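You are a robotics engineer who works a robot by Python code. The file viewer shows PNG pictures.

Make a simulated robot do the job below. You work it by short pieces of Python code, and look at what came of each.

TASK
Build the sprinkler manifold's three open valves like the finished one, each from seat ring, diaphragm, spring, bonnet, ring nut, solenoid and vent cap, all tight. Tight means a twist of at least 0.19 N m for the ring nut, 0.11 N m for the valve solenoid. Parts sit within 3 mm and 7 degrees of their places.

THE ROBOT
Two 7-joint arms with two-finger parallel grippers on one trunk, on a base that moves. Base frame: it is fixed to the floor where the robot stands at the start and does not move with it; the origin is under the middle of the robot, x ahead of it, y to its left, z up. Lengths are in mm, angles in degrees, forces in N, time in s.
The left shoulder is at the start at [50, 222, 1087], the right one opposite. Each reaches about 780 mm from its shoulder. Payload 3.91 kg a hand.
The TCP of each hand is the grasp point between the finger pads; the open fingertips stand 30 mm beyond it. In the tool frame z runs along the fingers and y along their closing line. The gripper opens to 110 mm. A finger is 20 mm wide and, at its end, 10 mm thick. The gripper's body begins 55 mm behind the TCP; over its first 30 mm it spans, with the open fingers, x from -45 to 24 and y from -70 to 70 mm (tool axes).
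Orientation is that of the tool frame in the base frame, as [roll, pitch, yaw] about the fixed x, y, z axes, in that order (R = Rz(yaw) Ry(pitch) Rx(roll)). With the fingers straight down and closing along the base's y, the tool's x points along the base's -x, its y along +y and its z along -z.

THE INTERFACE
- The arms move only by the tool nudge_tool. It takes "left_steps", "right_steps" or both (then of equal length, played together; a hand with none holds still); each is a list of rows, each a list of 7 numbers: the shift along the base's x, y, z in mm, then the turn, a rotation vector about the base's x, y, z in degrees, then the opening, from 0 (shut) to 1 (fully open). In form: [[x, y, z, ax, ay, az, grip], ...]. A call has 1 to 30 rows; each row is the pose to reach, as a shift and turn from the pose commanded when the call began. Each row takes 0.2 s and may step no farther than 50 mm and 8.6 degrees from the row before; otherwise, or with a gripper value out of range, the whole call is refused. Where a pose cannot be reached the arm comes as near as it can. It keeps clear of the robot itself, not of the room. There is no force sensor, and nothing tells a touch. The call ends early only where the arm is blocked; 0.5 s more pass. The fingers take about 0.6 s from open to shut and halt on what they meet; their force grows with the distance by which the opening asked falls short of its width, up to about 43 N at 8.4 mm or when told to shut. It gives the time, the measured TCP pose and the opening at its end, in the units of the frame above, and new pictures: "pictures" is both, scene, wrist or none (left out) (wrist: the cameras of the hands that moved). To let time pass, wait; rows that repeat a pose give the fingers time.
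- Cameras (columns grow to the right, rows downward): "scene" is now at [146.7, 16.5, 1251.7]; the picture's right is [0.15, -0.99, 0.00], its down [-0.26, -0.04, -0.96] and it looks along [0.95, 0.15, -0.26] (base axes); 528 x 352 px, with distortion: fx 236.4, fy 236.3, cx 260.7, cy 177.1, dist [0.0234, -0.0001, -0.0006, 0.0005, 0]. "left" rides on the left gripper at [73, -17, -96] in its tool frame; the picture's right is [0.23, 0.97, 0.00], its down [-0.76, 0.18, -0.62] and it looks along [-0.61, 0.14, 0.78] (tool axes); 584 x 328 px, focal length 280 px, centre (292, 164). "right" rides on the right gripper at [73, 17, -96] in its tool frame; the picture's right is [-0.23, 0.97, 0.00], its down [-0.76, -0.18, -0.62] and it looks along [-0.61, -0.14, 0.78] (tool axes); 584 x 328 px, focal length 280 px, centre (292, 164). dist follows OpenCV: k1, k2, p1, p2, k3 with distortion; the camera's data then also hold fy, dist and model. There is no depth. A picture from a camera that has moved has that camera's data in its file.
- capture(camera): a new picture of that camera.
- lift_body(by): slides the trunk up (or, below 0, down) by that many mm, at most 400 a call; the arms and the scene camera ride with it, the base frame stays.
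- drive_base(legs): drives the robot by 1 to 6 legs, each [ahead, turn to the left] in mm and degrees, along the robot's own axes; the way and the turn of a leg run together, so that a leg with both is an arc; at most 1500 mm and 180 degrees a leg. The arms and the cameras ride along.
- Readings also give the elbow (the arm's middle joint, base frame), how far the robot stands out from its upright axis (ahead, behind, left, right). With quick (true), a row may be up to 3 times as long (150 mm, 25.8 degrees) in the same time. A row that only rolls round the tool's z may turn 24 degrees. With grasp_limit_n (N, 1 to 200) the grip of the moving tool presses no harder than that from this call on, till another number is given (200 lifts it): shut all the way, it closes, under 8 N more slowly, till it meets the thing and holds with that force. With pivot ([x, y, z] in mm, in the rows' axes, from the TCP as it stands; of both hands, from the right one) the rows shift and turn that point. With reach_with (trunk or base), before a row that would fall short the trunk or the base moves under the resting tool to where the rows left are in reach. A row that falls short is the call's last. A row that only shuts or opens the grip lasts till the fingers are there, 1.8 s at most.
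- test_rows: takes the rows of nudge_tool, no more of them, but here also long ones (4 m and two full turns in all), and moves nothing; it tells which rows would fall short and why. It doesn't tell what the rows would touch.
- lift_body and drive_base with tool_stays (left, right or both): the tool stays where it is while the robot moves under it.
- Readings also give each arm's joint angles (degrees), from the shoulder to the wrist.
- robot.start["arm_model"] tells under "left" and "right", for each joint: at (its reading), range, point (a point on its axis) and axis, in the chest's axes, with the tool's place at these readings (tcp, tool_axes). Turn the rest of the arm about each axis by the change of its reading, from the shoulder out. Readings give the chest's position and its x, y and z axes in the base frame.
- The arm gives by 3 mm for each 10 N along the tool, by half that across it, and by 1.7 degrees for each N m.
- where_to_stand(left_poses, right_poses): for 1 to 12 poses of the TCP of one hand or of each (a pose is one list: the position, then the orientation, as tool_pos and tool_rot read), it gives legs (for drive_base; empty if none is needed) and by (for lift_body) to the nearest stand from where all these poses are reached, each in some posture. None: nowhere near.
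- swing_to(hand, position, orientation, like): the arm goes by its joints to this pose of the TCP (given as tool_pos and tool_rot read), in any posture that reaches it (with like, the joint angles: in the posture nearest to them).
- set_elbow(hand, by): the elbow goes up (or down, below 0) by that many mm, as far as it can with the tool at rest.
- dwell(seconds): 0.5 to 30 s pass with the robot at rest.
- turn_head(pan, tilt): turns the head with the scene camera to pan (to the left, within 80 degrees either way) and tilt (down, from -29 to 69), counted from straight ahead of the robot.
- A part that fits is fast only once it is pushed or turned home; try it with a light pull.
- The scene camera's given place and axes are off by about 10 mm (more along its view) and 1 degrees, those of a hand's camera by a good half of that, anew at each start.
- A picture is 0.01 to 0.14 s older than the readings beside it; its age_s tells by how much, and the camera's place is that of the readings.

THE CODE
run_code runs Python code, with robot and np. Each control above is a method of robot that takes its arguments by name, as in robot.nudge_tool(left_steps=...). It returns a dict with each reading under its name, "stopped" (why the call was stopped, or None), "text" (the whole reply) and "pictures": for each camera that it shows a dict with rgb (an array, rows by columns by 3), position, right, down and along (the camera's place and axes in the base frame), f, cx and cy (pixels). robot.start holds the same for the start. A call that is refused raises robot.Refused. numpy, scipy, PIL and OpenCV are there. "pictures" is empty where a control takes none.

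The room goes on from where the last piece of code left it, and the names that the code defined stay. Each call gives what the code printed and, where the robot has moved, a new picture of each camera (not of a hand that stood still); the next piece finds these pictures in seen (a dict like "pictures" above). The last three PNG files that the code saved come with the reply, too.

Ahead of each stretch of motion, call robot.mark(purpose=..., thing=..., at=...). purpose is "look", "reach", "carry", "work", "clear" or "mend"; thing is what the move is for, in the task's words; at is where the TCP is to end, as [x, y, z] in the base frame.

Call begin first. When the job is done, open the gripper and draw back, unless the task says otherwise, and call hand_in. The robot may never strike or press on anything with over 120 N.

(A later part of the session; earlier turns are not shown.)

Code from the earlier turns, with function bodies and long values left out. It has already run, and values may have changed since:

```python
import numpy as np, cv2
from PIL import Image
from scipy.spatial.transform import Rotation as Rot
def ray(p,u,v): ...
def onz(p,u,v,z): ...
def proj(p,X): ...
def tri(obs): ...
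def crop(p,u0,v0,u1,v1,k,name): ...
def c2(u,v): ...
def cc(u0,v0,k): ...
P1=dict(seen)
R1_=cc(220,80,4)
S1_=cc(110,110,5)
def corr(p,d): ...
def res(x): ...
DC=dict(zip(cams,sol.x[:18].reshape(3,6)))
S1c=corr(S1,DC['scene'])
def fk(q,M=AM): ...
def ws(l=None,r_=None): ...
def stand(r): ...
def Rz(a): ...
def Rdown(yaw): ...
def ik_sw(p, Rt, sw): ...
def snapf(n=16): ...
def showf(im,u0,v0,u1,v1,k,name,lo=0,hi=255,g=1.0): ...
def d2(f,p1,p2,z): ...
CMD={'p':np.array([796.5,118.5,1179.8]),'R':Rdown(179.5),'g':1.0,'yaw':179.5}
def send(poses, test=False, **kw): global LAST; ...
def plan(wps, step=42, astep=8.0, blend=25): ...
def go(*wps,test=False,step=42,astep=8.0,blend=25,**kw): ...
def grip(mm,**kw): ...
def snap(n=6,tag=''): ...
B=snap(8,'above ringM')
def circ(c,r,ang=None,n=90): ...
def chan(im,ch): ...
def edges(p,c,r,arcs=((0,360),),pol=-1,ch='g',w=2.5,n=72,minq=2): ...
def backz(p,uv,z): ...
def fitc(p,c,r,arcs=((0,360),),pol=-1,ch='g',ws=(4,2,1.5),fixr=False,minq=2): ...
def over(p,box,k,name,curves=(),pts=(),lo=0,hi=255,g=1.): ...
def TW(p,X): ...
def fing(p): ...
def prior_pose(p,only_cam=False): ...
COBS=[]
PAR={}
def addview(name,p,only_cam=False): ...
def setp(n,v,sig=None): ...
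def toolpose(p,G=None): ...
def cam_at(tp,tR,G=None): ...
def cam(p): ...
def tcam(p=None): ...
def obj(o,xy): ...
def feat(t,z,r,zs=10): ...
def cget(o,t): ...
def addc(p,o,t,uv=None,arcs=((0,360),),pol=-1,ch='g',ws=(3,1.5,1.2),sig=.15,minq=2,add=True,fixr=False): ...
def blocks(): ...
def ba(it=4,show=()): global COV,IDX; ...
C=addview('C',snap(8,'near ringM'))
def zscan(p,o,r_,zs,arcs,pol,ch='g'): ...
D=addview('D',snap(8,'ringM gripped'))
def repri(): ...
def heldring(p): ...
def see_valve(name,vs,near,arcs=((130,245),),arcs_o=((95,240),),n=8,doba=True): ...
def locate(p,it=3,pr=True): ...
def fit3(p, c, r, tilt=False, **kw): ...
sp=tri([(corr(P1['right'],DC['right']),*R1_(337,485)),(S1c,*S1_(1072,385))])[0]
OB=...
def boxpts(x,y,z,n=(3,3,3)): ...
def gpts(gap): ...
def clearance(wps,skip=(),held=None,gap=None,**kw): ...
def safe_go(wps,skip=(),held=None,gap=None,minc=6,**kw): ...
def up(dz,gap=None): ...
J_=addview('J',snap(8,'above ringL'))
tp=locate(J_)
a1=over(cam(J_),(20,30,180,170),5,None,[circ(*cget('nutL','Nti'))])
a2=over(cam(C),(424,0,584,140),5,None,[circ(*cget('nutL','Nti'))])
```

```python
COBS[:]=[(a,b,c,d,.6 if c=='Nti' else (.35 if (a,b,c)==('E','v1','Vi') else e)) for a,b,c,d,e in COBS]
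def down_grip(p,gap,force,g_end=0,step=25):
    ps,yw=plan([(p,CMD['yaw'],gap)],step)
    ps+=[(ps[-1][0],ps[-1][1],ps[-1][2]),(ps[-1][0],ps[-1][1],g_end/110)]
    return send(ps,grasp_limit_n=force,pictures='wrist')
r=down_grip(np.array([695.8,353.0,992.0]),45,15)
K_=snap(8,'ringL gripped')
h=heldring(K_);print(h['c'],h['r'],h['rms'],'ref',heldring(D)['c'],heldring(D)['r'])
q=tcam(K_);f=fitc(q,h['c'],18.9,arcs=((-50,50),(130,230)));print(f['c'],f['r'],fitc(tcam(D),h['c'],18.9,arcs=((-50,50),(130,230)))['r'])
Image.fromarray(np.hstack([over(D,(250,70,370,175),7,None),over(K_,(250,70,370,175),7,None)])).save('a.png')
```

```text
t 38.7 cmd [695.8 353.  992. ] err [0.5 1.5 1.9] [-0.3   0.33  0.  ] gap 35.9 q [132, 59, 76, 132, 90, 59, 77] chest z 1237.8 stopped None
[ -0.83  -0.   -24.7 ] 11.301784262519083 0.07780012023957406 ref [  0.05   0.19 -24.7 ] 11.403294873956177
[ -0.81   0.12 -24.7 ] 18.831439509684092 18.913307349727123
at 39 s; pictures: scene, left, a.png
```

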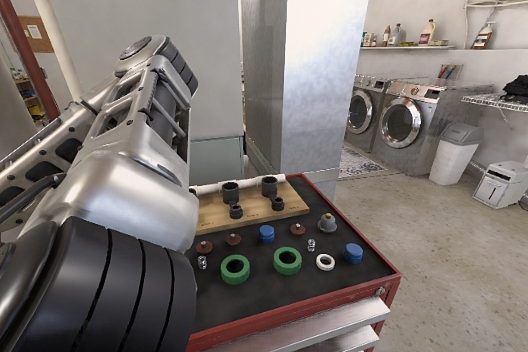

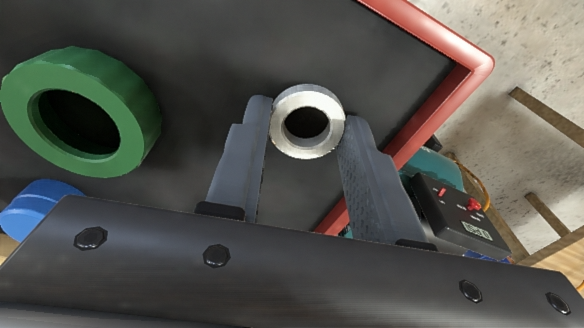

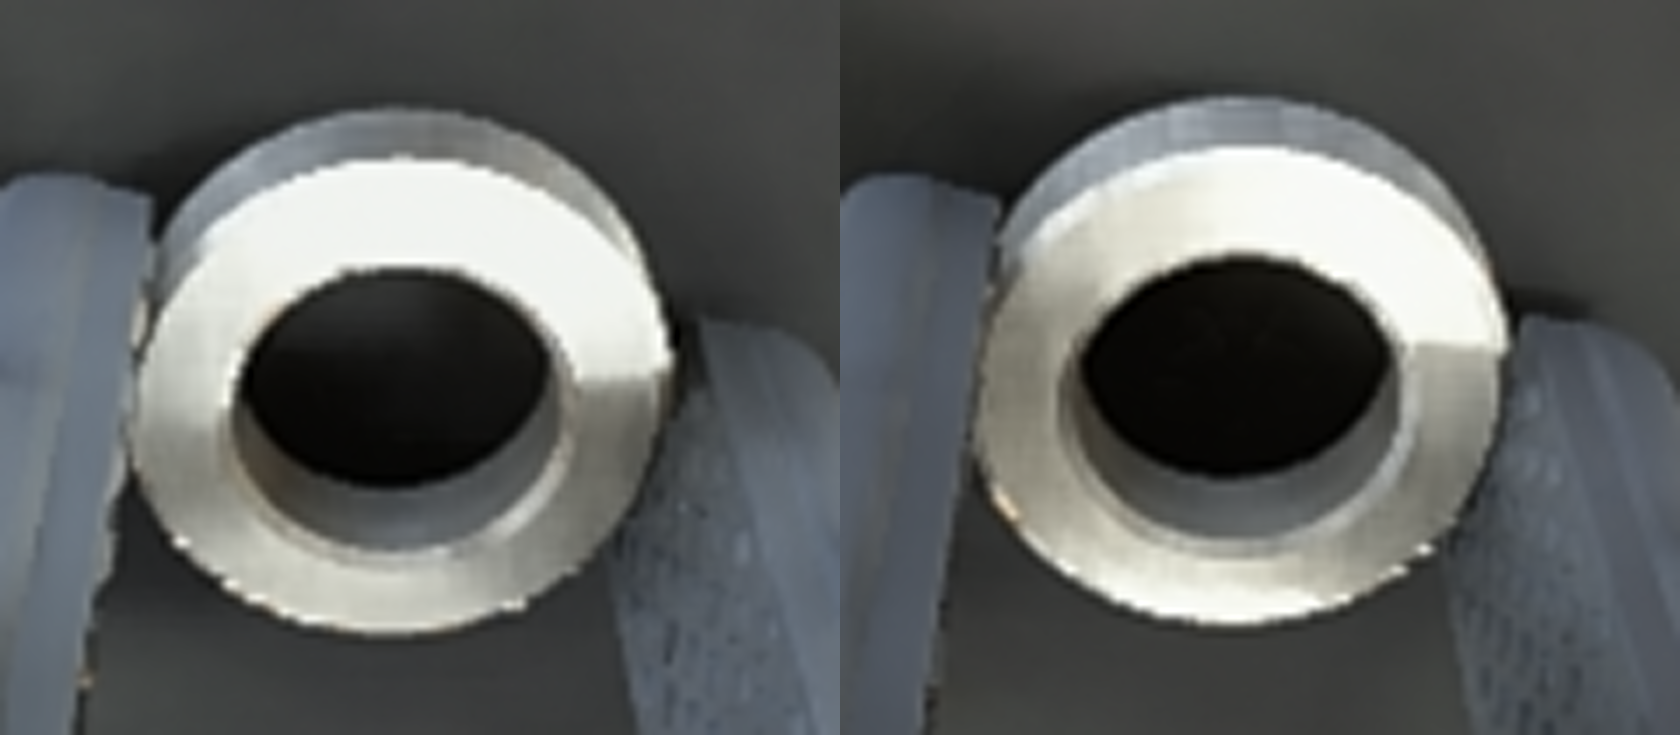

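```python
del OB['ringL']
def v(n,z): return np.array([PAR[n+'.x'],PAR[n+'.y'],z])
robot.mark(purpose='carry',thing='seat ring',at=v('v2',1056).tolist())
r=safe_go([up(70),((800,200,1092),180,0),(v('v2',1092),168,0),(v('v2',1064),168,0)],skip=('v2',),held=(19,35),gap=37)
M_=addview('M',snap(8,'ring over v2'));repri()
obj('v3',(994.7,-98.3))
addc(M_,'v1','Vo',pol=0,ch='log',ws=(4,2,1.2),sig=.25,add=False)
addc(M_,'v3','Vi',pol=1,ch='log',ws=(5,2,1.2),sig=.25)
over(cam(M_),(0,0,584,200),3,'a.png',[circ(*cget(o,t)) for o in('v1','v2','v3') for t in('Vi','Vo')],g=.6)
over(cam(M_),(240,50,380,180),8,'b.png',[circ(*cget('v2','Vi')),circ(*cget('v2','Vo'))],g=.6)
```

```text
clearance [(34.3, 'nutL'), (44.3, 'n2'), (48.7, 'v1'), (53.0, 'n1')]
t 41.9 cmd [ 991.27   20.01 1064.  ] err [-0.67 -0.11  0.5 ] [ 0.04  0.2  -0.2 ] gap 35.9 q [104, 25, 99, 72, 72, 80, 149] chest z 1239.0 stopped None
M v1 Vo [ 988.41  139.89 1022.79] r 24.23 rms 0.19 n 57 d [0.59 1.76]
M v3 Vi [ 995.13  -97.46 1022.86] r 19.28 rms 0.12 n 70 d [0.43 0.84]
at 42 s; pictures: scene, left, a.png, b.png
```

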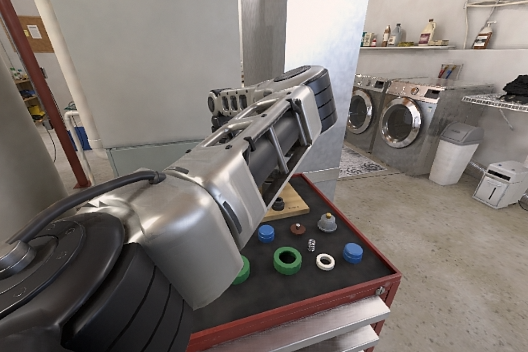

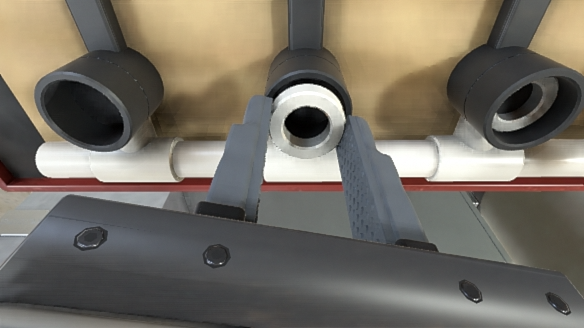

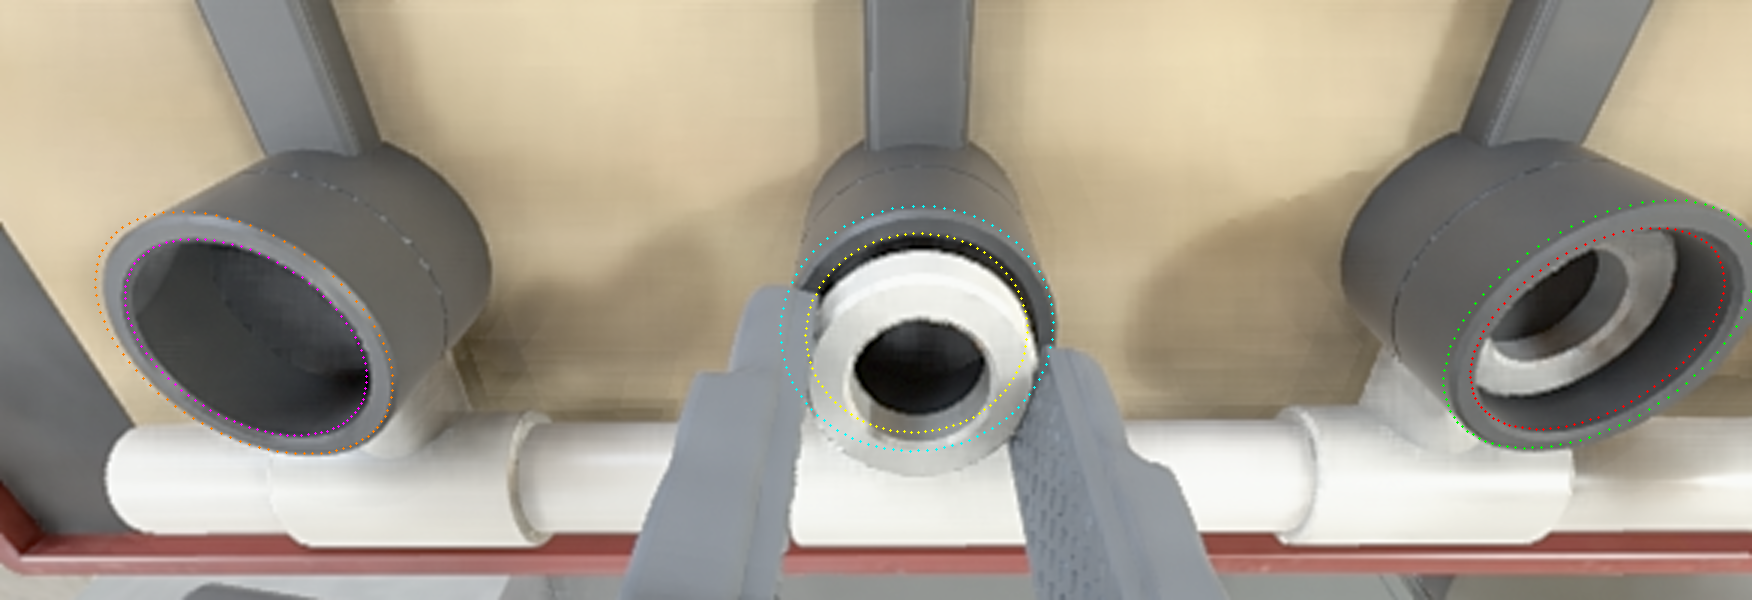

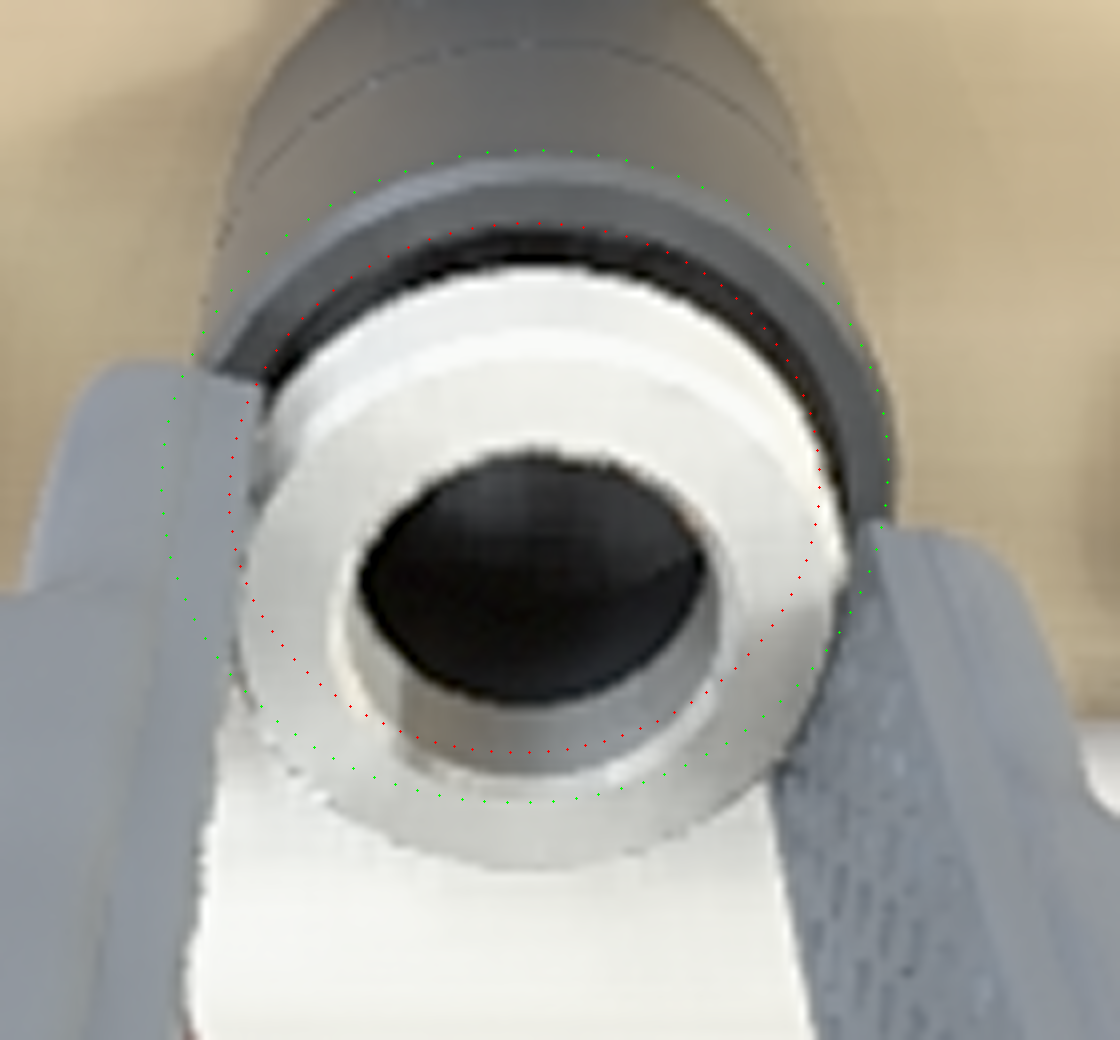

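```python
addc(M_,'v1','Vo',pol=0,ch='log',ws=(4,2,1.2),sig=.3)
addc(M_,'v2','Vo',pol=0,ch='log',ws=(1.8,1.2),arcs=((85,225),),sig=.2,fixr=True)
ba(it=3)
addc(M_,'v3','Vo',pol=0,ch='log',ws=(1.5,1.2),sig=.25);addc(M_,'v1','Vo',pol=0,ch='log',ws=(1.5,1.2),sig=.25)
ba(show=('v','V'))
def offset(p,o,held,z=None):
    tp,tR=toolpose(p);hp=tp+(tR@Rdown(180).T)@np.array(held)
    d=np.array([PAR[o+'.x'],PAR[o+'.y']])-hp[:2]
    print('tool',tp,'minus cmd',tp-p['cp'],'held at',hp,'to go',d,'tilt',Rot.from_matrix(tR@p['cR'].T).as_rotvec(degrees=True));return d,tp
d,tp=offset(M_,'v2',[-.3,.2,-34.5])
```

```text
M v1 Vo [ 988.41  139.89 1022.79] r 24.23 rms 0.19 n 57 d [0.59 1.76]
M v2 Vo [ 991.68   20.68 1022.79] r 23.88 rms 0.15 n 25 d [0.41 0.67]
mount -5.67(0.20) 0.12(0.32) 6.28(0.71) -0.02(0.09) -0.35(0.07) -0.30(0.06) cam in tool [ 68.09 -22.11 -91.36] bad []

M v3 Vo [ 994.66  -97.54 1023.09] r 23.86 rms 0.12 n 71 d [-0.    0.05]
M v1 Vo [ 987.76  138.18 1023.09] r 23.96 rms 0.16 n 57 d [-0.03  0.04]
mount -5.67(0.20) 0.15(0.32) 6.29(0.71) 0.00(0.09) -0.36(0.07) -0.30(0.06) cam in tool [ 68.07 -22.09 -91.38] bad []
Vo.z 1023.09(0.83); Vo.r 23.89(0.11); Vi.z 1023.16(0.83); Vi.r 19.46(0.10); v1.x 987.78(0.51); v1.y 138.13(0.28); v2.x 991.29(0.52); v2.y 20.07(0.33); v3.x 994.66(0.59); v3.y -97.66(0.64)
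tool [ 990.9    19.51 1063.29] minus cmd [-0.37 -0.5  -0.71] held at [ 990.55   19.74 1028.79] to go [0.74 0.33] tilt [-0.05  0.16 -0.19]
at 42 s; pictures: none, as the robot has not moved
```

```python
def insert(d,dz,first=2.,step=6):
    p0=CMD['p'].copy();n=int(np.ceil((abs(dz)-first)/step))
    ps=[(p0+[d[0],d[1],-first],CMD['R'],CMD['g'])]+[(p0+[d[0],d[1],-first+(dz+first)*(i+1)/n],CMD['R'],CMD['g']) for i in range(n)]
    return send(ps,pictures='wrist')
def ring_seated(p,vn):
    c=v(vn,1022.9);addc(p,vn,'Vo',pol=0,ch='log',ws=(2.5,1.3),sig=.2);locate(p)
    print('ring',fit3(p,v(vn,1010.5),11.4,tilt=True,pol=1,ws=(2.5,1.5)))
h0=heldring(M_)['c']
r=insert(d*.85,1055.3-tp[2],first=2.5)
N_=snap(5,'ring in mouth v2');h=heldring(N_)['c'];print(h0,h)
over(N_,(240,50,380,180),6,'a.png',g=.6)
if np.linalg.norm(h-h0)<.5:
    robot.mark(purpose='clear',thing='seat ring',at=CMD['p'].tolist())
    r=grip(46,pictures='wrist');O_=addview('O',snap(6,'released v2'));repri();ring_seated(O_,'v2');over(O_,(240,50,380,180),6,'b.png',g=.6)
```

```text
t 42.7 cmd [ 991.9    20.29 1056.01] err [-0.    0.31  1.99] [-0.02 -0.1  -0.1 ] gap 35.9 q [104, 26, 100, 72, 73, 79, 149] chest z 1239.1 stopped None
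[ -0.77  -0.01 -24.7 ] [ -0.78  -0.04 -24.7 ]
t 43.2 cmd [ 991.9    20.29 1056.01] err [0.1  0.81 0.99] [ 0.08 -0.12 -0.1 ] gap 46.1 q [104, 26, 100, 72, 73, 79, 149] chest z 1239.0 stopped None
O v2 Vo [ 992.07   19.72 1023.09] r 24.02 rms 0.16 n 65 d [ 0.77 -0.34]
 located [ 991.85   20.93 1056.5 ] minus cmd [-0.05  0.64  0.49] rot [ 0.06 -0.01 -0.17] view corr [-0.52  0.33 -0.46]
ring (array([ 990.52,   20.14, 1011.47,   -0.25,    0.09]), 0.11073154905716545)
at 43 s; pictures: scene, left, a.png, b.png
```

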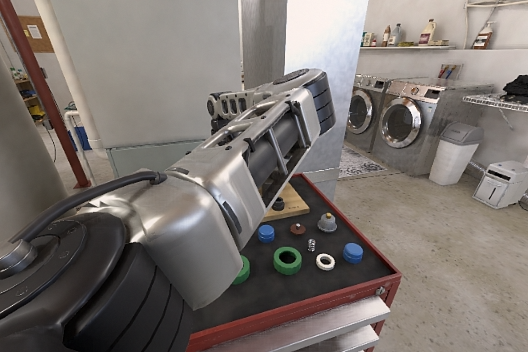

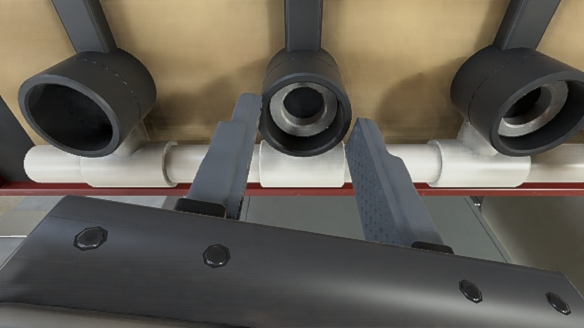

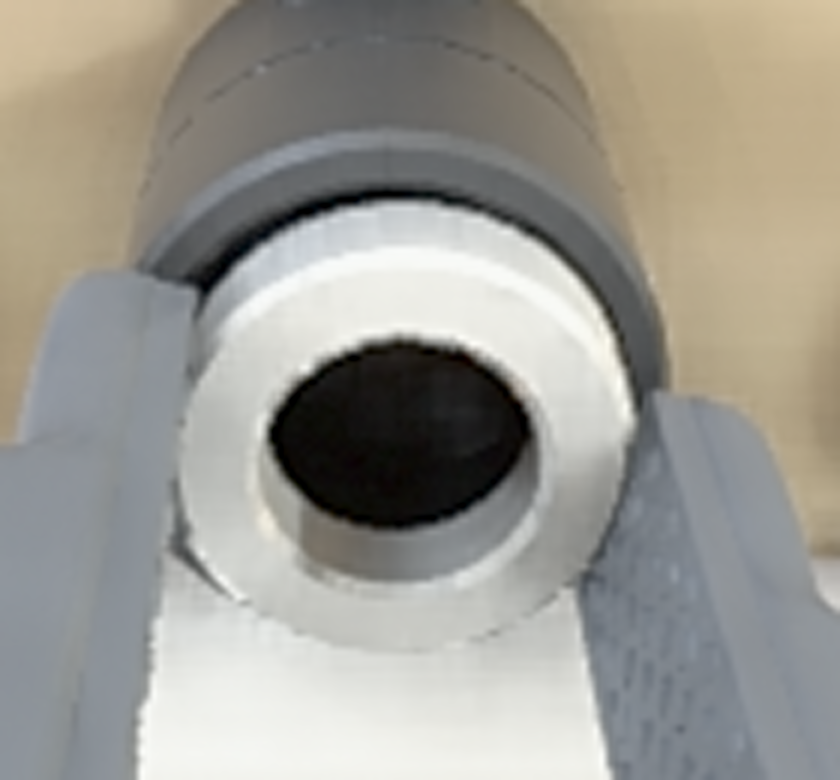

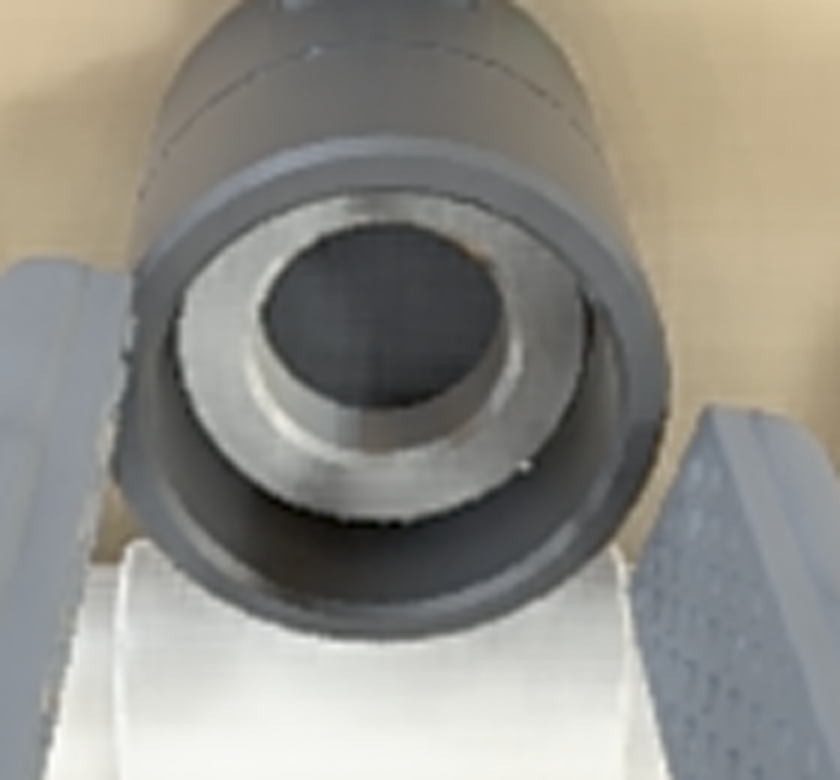

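```python
robot.mark(purpose='reach',thing='seat ring',at=[720,-141,992])
r=safe_go([up(30),((760,-117,1075),153,48),((720,-141,1055),150,48),((720,-141,1013),150,48)],skip=('v2','ringR'))
Q_=addview('Q',snap(8,'above ringR'));repri()
showf(Q_['f32'],0,0,584,328,3,'a.png')
```

```text
clearance [(11.7, 'capR'), (16.1, 'nutR'), (31.5, 'sprR'), (47.8, 'n2')]
t 46.4 cmd [ 720. -141. 1013.] err [ 0.6 -2.8  1.3] [0.14 0.04 0.1 ] gap 47.4 q [122, -19, 135, 110, 67, 51, 155] chest z 1239.4 stopped None
at 46 s; pictures: scene, left, a.png
```

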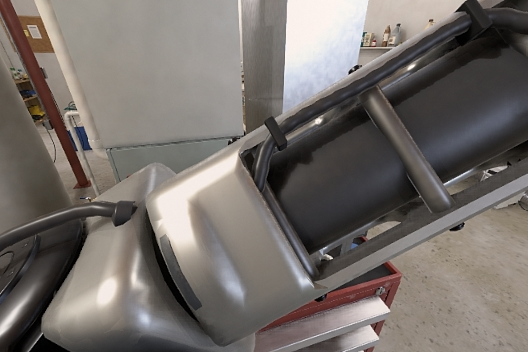

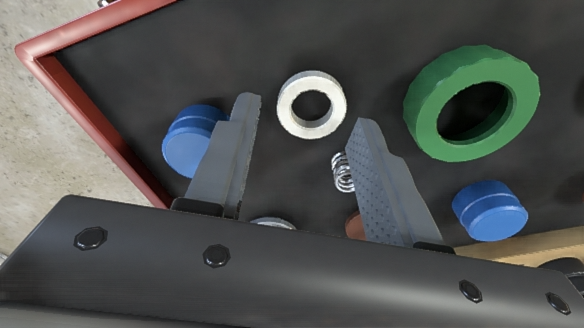

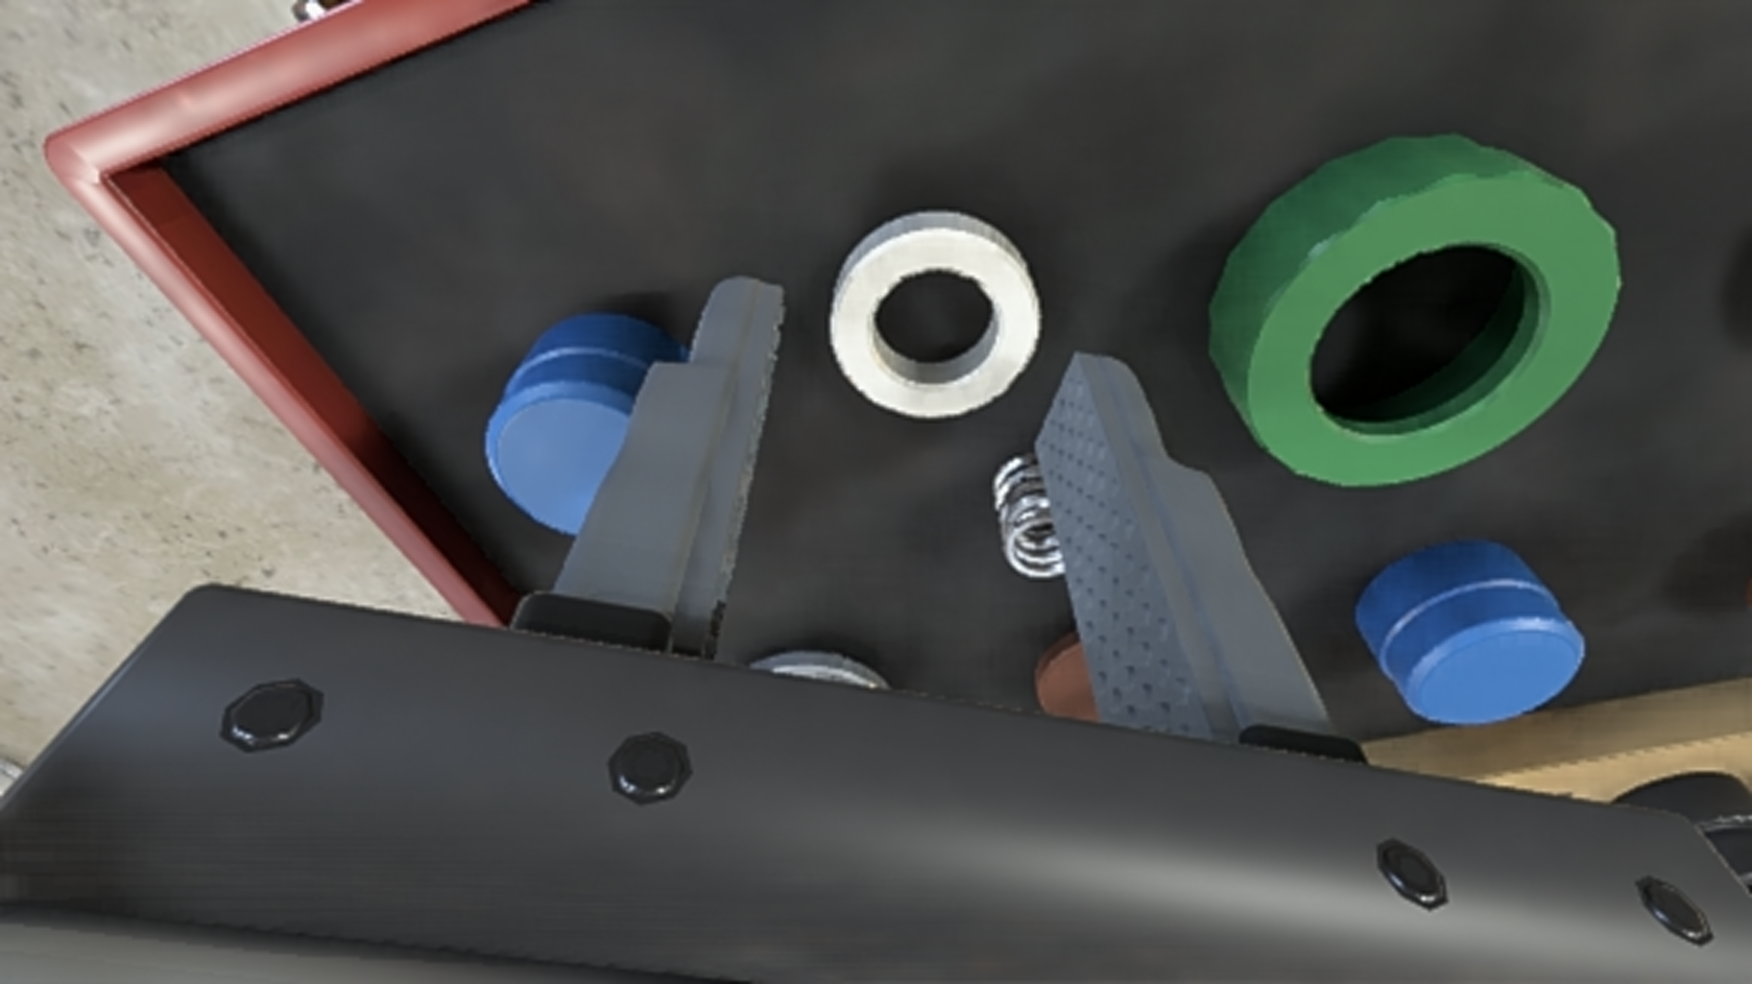

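```python
addc(Q_,'ringR','Ri',(311.5,108),pol=1);addc(Q_,'nutR','Nti',(474,113),pol=1,ch='g',ws=(5,2,1.2),sig=.6)
ba(it=2);addc(Q_,'ringR','Ro',ws=(1.5,1.2),sig=.22);ba(it=2,show=('ringR','nutR','R'))
d,tp=offset(Q_,'ringR',[0,.2,-25])
print('sprR',onz(cam(Q_),346,181,982))
tg=v('ringR',991.7)+[-.2,.8,0]
r=down_grip(tg,45,15)
K3=snap(8,'ringR gripped')
h=heldring(K3);print(h['c'],h['r'],h['rms'],'ref',heldring(D)['c'],heldring(D)['r'])
Image.fromarray(np.hstack([over(D,(250,70,370,175),6,None),over(K3,(250,70,370,175),6,None)])).save('a.png')
```

```text
Q ringR Ri [ 722.37 -140.96  967.04] r 11.43 rms 0.17 n 68 d [ 0.83 -0.37]
Q nutR Nti [742.49 -62.47 979.03] r 17.80 rms 0.12 n 72 d [ 1.4 -0.2]
mount -5.68(0.19) 0.18(0.32) 6.25(0.71) 0.01(0.09) -0.35(0.07) -0.31(0.06) cam in tool [ 68.07 -22.11 -91.43] bad []

Q ringR Ro [ 722.26 -141.02  967.04] r 18.87 rms 0.12 n 71 d [ 0.05 -0.12]
mount -5.69(0.19) 0.18(0.32) 6.25(0.71) 0.01(0.09) -0.35(0.07) -0.31(0.06) cam in tool [ 68.07 -22.11 -91.43] bad []
Ro.z 967.00(1.01); Ro.r 18.85(0.16); Ri.z 967.04(1.01); Ri.r 11.51(0.11); ringR.x 722.32(0.76); ringR.y -140.96(0.57); nutR.x 742.48(0.79); nutR.y -62.41(0.65)
tool [ 720.35 -144.3  1013.57] minus cmd [ 0.35 -3.3   0.57] held at [ 720.4  -144.04  988.57] to go [1.93 3.08] tilt [0.19 0.11 0.15]
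sprR [ 765.75 -131.46  982.  ]
t 48.4 cmd [ 722.12 -140.16  991.7 ] err [ 1.58 -1.74  0.1 ] [-0.04  0.14 -0.3 ] gap 36.9 q [119, -18, 137, 110, 70, 49, 153] chest z 1239.4 stopped None
[ -0.06   0.37 -24.7 ] 11.527288845102568 0.12725481038389672 ref [  0.06   0.19 -24.7 ] 11.401516856829359
at 48 s; pictures: scene, left, a.png
```

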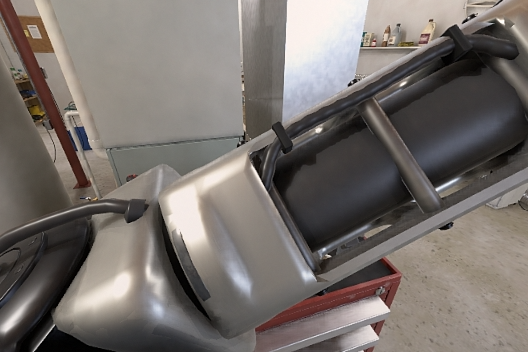

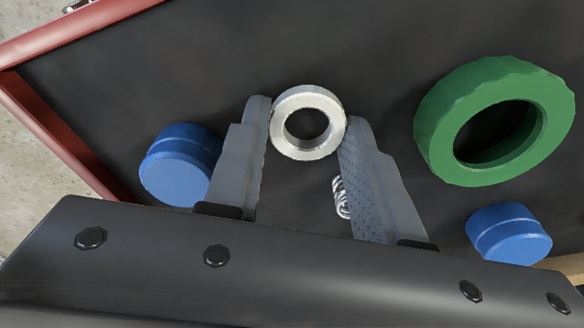

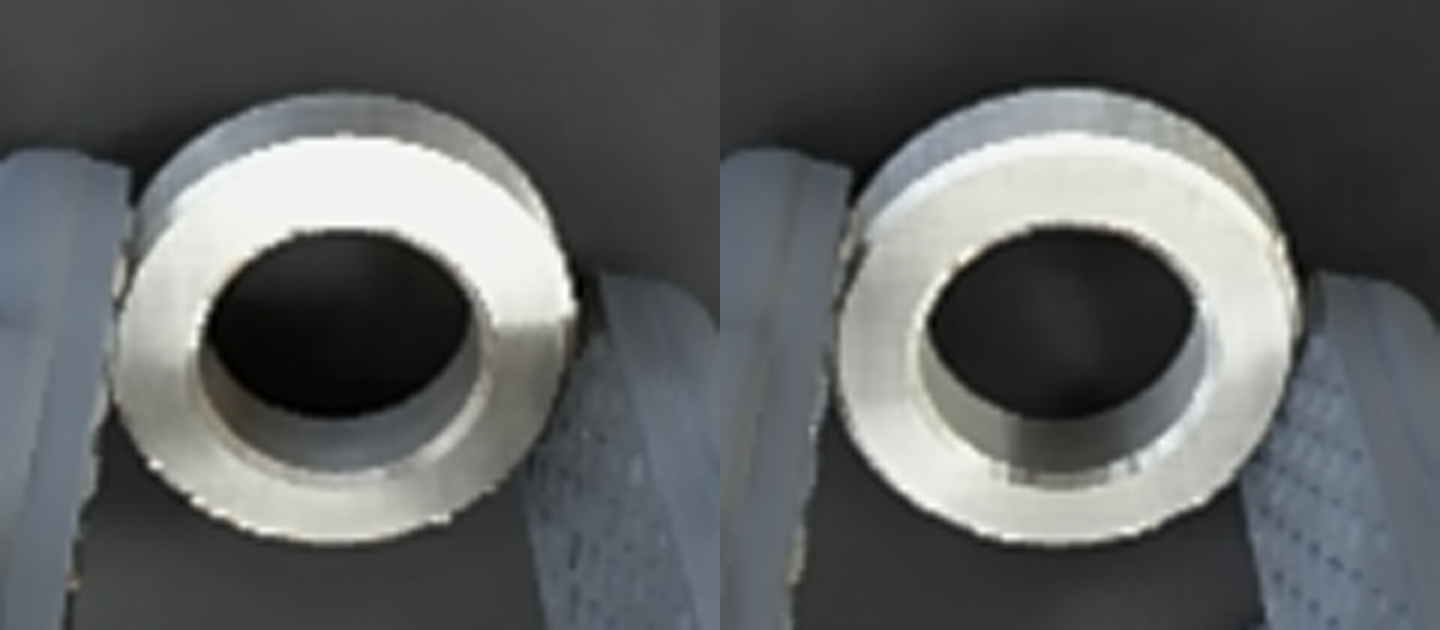

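```python
del OB['ringR'];OB['sprR'][:2]=[766,-131.5];OB['nutR'][:2]=[742.5,-62.4];OB['nutL'][:2]=[737.3,260.9]
def look_valve(name,vn,others,arc=None,n=8):
    p=addview(name,snap(n,name));repri()
    a0=CMD['yaw']-180;arc=arc or (100,238)
    for o in others: addc(p,o,'Vo',pol=0,ch='log',ws=(3,1.5,1.2),sig=.3,fixr=True)
    if others: locate(p,pr=False)
    addc(p,vn,'Vo',pol=0,ch='log',ws=(1.8,1.2),arcs=((arc[0]+a0,arc[1]+a0),),sig=.2,fixr=True);locate(p)
    return p
robot.mark(purpose='carry',thing='seat ring',at=v('v3',1056).tolist())
r=safe_go([up(55),((820,-125,1088),152,0),(v('v3',1090),156,0),(v('v3',1064),156,0)],skip=('v3',),held=(19,35),gap=37)
R_v=look_valve('R','v3',['v2'])
ba(it=2,show=('v',));d,tp=offset(R_v,'v3',[-.5,.2,-33])
over(cam(R_v),(0,0,584,200),3,'a.png',[circ(*cget(o,t)) for o in('v2','v3') for t in('Vi','Vo')],g=.6)
over(cam(R_v),(240,50,380,180),8,'b.png',[circ(*cget('v3','Vi')),circ(*cget('v3','Vo'))],g=.6)
```

```text
clearance [(11.8, 'capR'), (14.7, 'sprR'), (15.0, 'nutR'), (43.7, 'n3')]
t 50.9 cmd [ 994.82  -97.82 1064.  ] err [ 0.38 -0.78  0.4 ] [ 0.08  0.18 -0.1 ] gap 36.5 q [109, 26, 117, 51, 54, 76, 163] chest z 1239.3 stopped None
R v2 Vo [ 991.08   19.81 1023.1 ] r 23.91 rms 0.09 n 45 d [-0.34 -0.17]
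R v3 Vo [ 995.04  -98.12 1023.1 ] r 23.91 rms 0.18 n 28 d [ 0.22 -0.3 ]
 located [ 995.75  -98.28 1063.86] minus cmd [ 0.93 -0.46 -0.14] rot [ 0.14  0.21 -0.27] view corr [ 0.11  0.32 -0.2 ]
mount -5.65(0.18) 0.20(0.32) 6.24(0.70) 0.02(0.09) -0.37(0.06) -0.30(0.06) cam in tool [ 68.06 -22.08 -91.45] bad []
v1.x 987.86(0.47); v1.y 138.12(0.28); v2.x 991.41(0.47); v2.y 19.94(0.23); v3.x 994.92(0.51); v3.y -98.07(0.41)
tool [ 995.75  -98.51 1064.11] minus cmd [ 0.93 -0.69  0.11] held at [ 995.25  -98.06 1031.11] to go [-0.33 -0.01] tilt [ 0.12  0.22 -0.21]
at 51 s; pictures: scene, left, a.png, b.png
```

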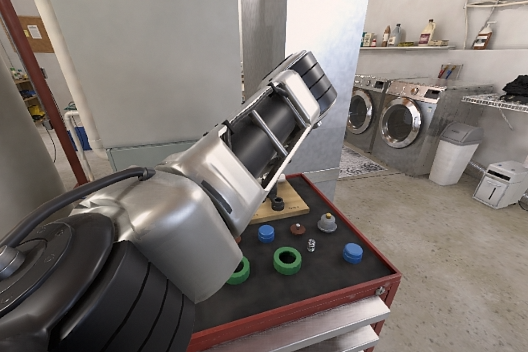

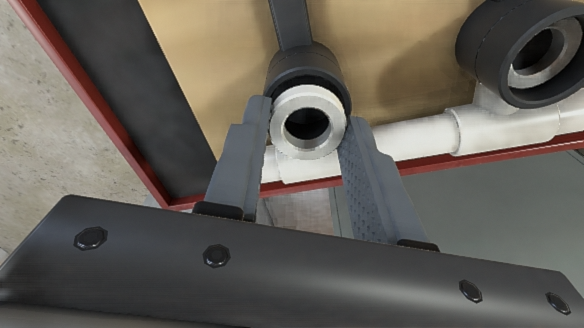

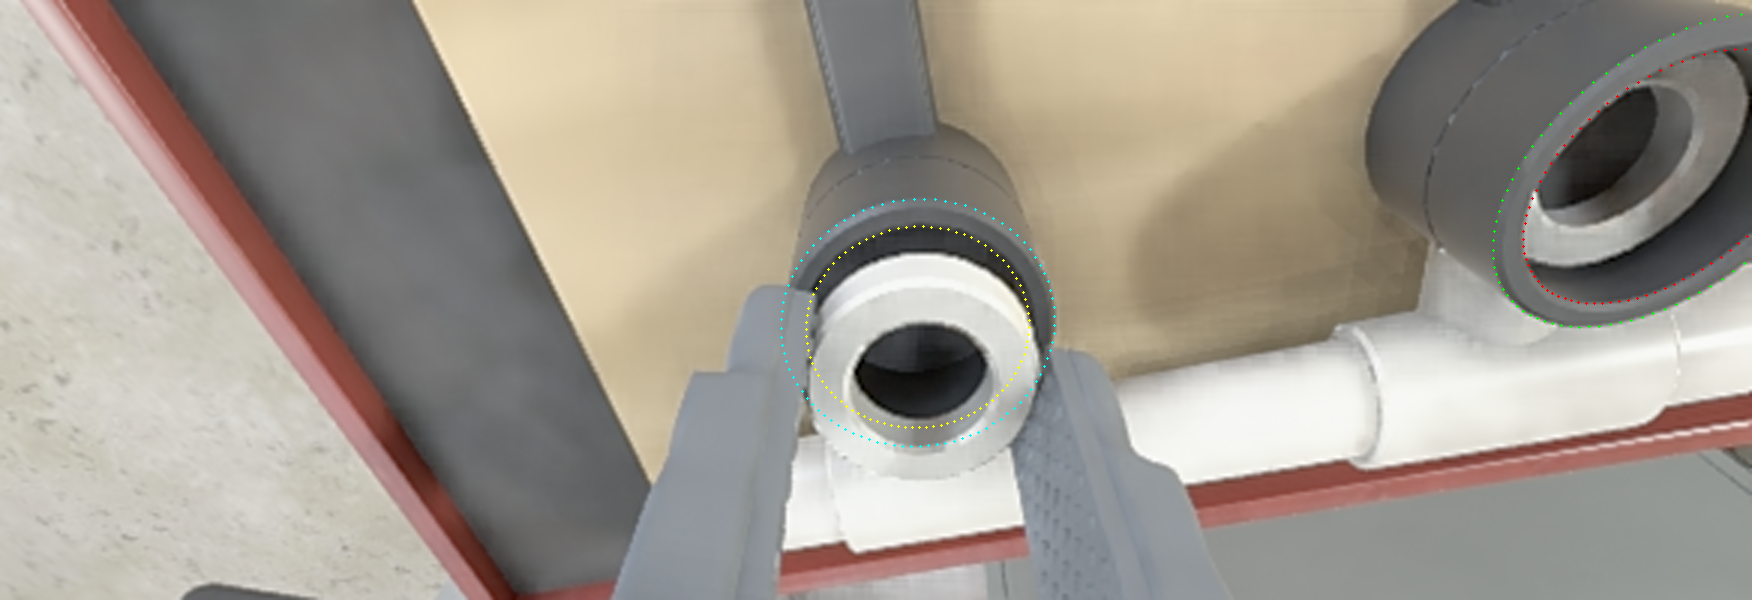

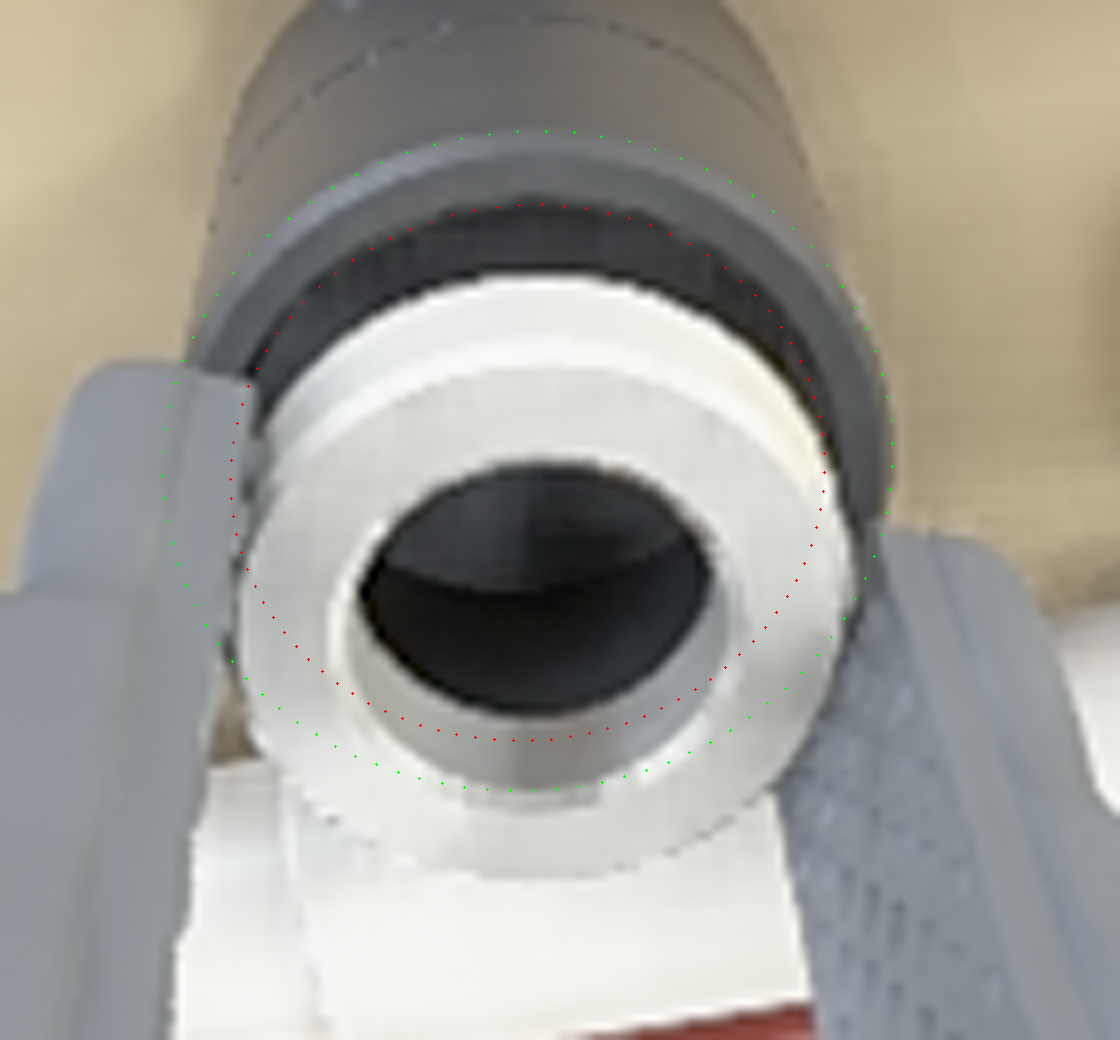

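```python
h0=heldring(R_v)['c']
r=insert(d*.7,1054.5-tp[2],first=3)
N_=snap(5,'ring in mouth v3');h=heldring(N_)['c'];print(h0,h)
over(N_,(240,50,380,180),6,'a.png',g=.6)
if np.linalg.norm(h-h0)<.5:
    robot.mark(purpose='clear',thing='seat ring',at=CMD['p'].tolist())
    r=grip(46,pictures='wrist');O3=addview('O3',snap(6,'released v3'));repri();ring_seated(O3,'v3');over(O3,(240,50,380,180),6,'b.png',g=.6)
# the diaphragm's shape from the earlier views
a1=over(cam(C),(10,90,110,170),9,None,g=.6);a2=over(cam(D),(115,120,215,200),9,None,g=.6)
Image.fromarray(np.hstack([a1,a2])).save('c.png')
print({k:round(PAR[k],2) for k in PAR if k.startswith(('pin','disc','dia'))})
```

```text
t 51.7 cmd [ 994.58  -97.83 1054.39] err [2.22 0.03 0.71] [ 0.  -0.  -0.1] gap 36.5 q [108, 26, 117, 51, 54, 75, 163] chest z 1239.2 stopped None
[ -0.1    0.37 -24.7 ] [ -0.05   0.36 -24.7 ]
t 52.3 cmd [ 994.58  -97.83 1054.39] err [2.22 0.33 0.71] [-0.09  0.04 -0.1 ] gap 45.8 q [108, 26, 117, 51, 54, 75, 163] chest z 1239.1 stopped None
O3 v3 Vo [ 995.99  -98.78 1023.06] r 23.84 rms 0.13 n 69 d [ 1.07 -0.72]
 located [ 995.72  -98.18 1055.9 ] minus cmd [ 1.13 -0.35  1.51] rot [ 0.02  0.06 -0.13] view corr [-1.25  0.71  0.3 ]
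ring (array([ 995.07,  -97.75, 1011.75,    0.8 ,    0.39]), 0.07431165373116068)
{'pin.z': np.float64(981.93), 'pin.r': np.float64(5.22), 'pin.b': np.float64(-0.36), 'disc.z': np.float64(970.14), 'disc.r': np.float64(18.66), 'disc.b': np.float64(0.19), 'diaL.x': np.float64(828.28), 'diaL.y': np.float64(107.54), 'diaM.x': np.float64(835.84), 'diaM.y': np.float64(39.92)}
at 52 s; pictures: scene, left, a.png, b.png, c.png
```

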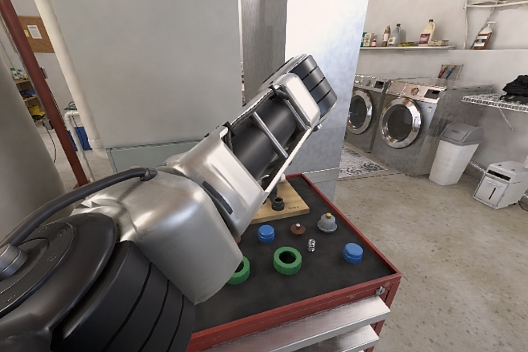

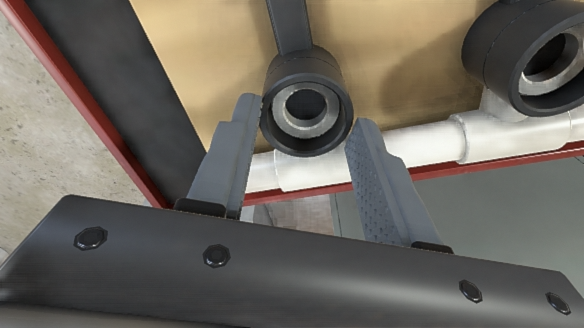

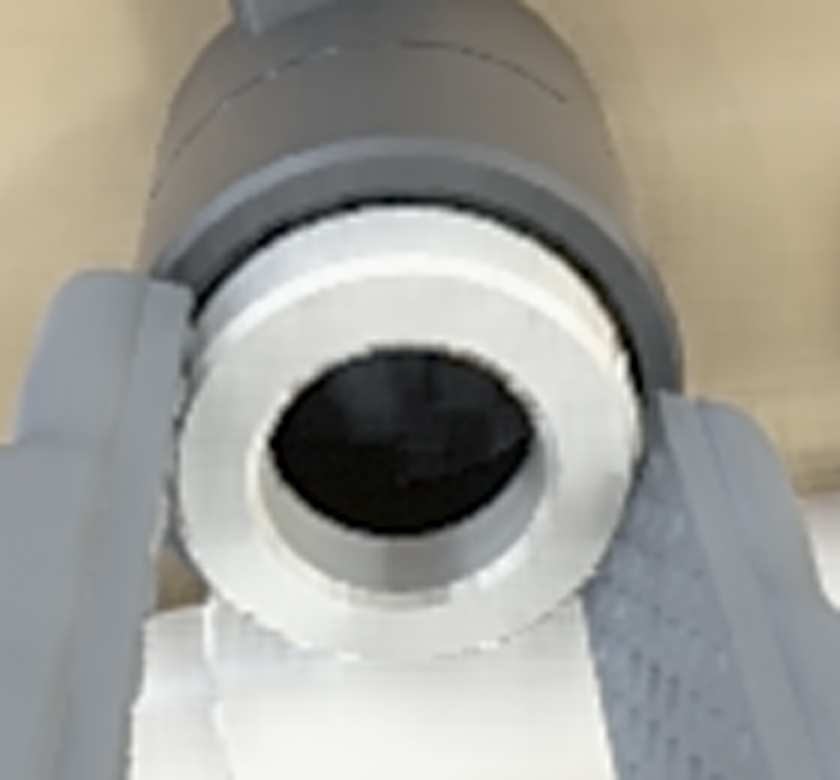

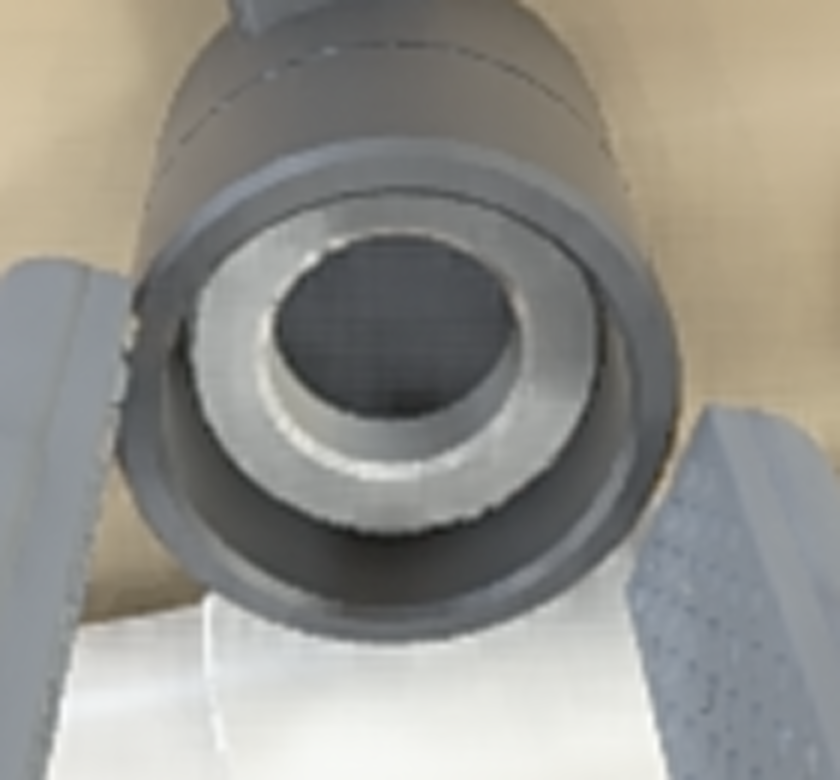

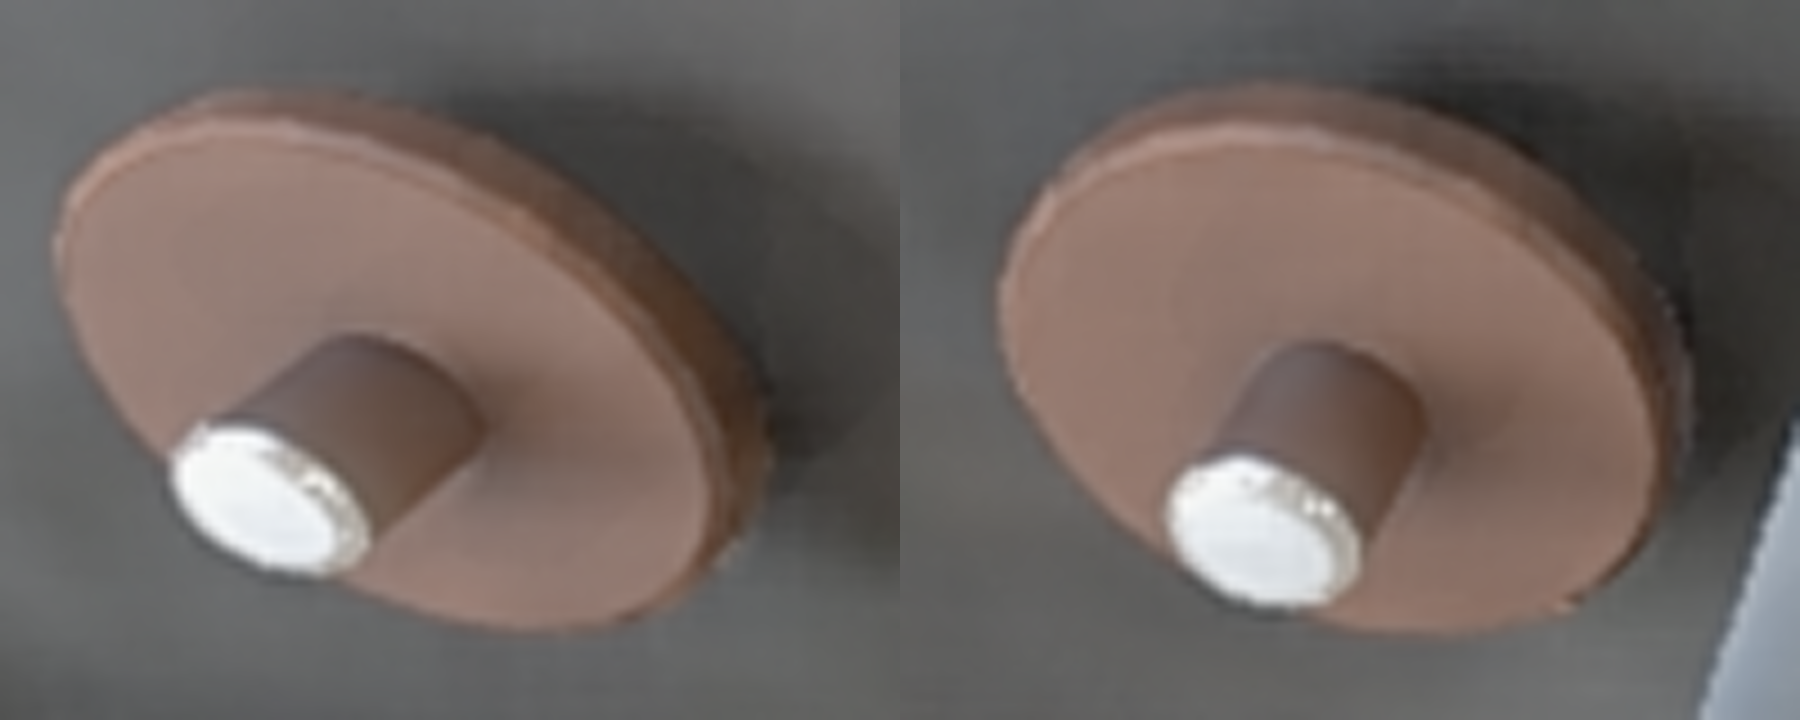

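```python
robot.mark(purpose='reach',thing='diaphragm',at=[829,-122,1006])
r=safe_go([up(22),((850,-119,1070),156,26),((829,-122,1055),156,26),((829,-122,1026),156,26)],skip=('v3','diaR'))
T1=addview('T1',snap(8,'above diaR'));repri()
over(cam(T1),(100,0,500,220),4,'a.png',[circ([829,-122,982],5.2),circ([829,-122,970.1],18.7)])
```

```text
clearance [(30.2, 'bonR'), (37.5, 'sprR'), (37.6, 'n3'), (37.9, 'capM')]
t 54.2 cmd [ 829. -122. 1026.] err [-0.9  0.6  0.4] [-0.37  0.16 -0.1 ] gap 28.0 q [116, -4, 123, 96, 64, 60, 154] chest z 1238.5 stopped None
at 54 s; pictures: scene, left, a.png
```

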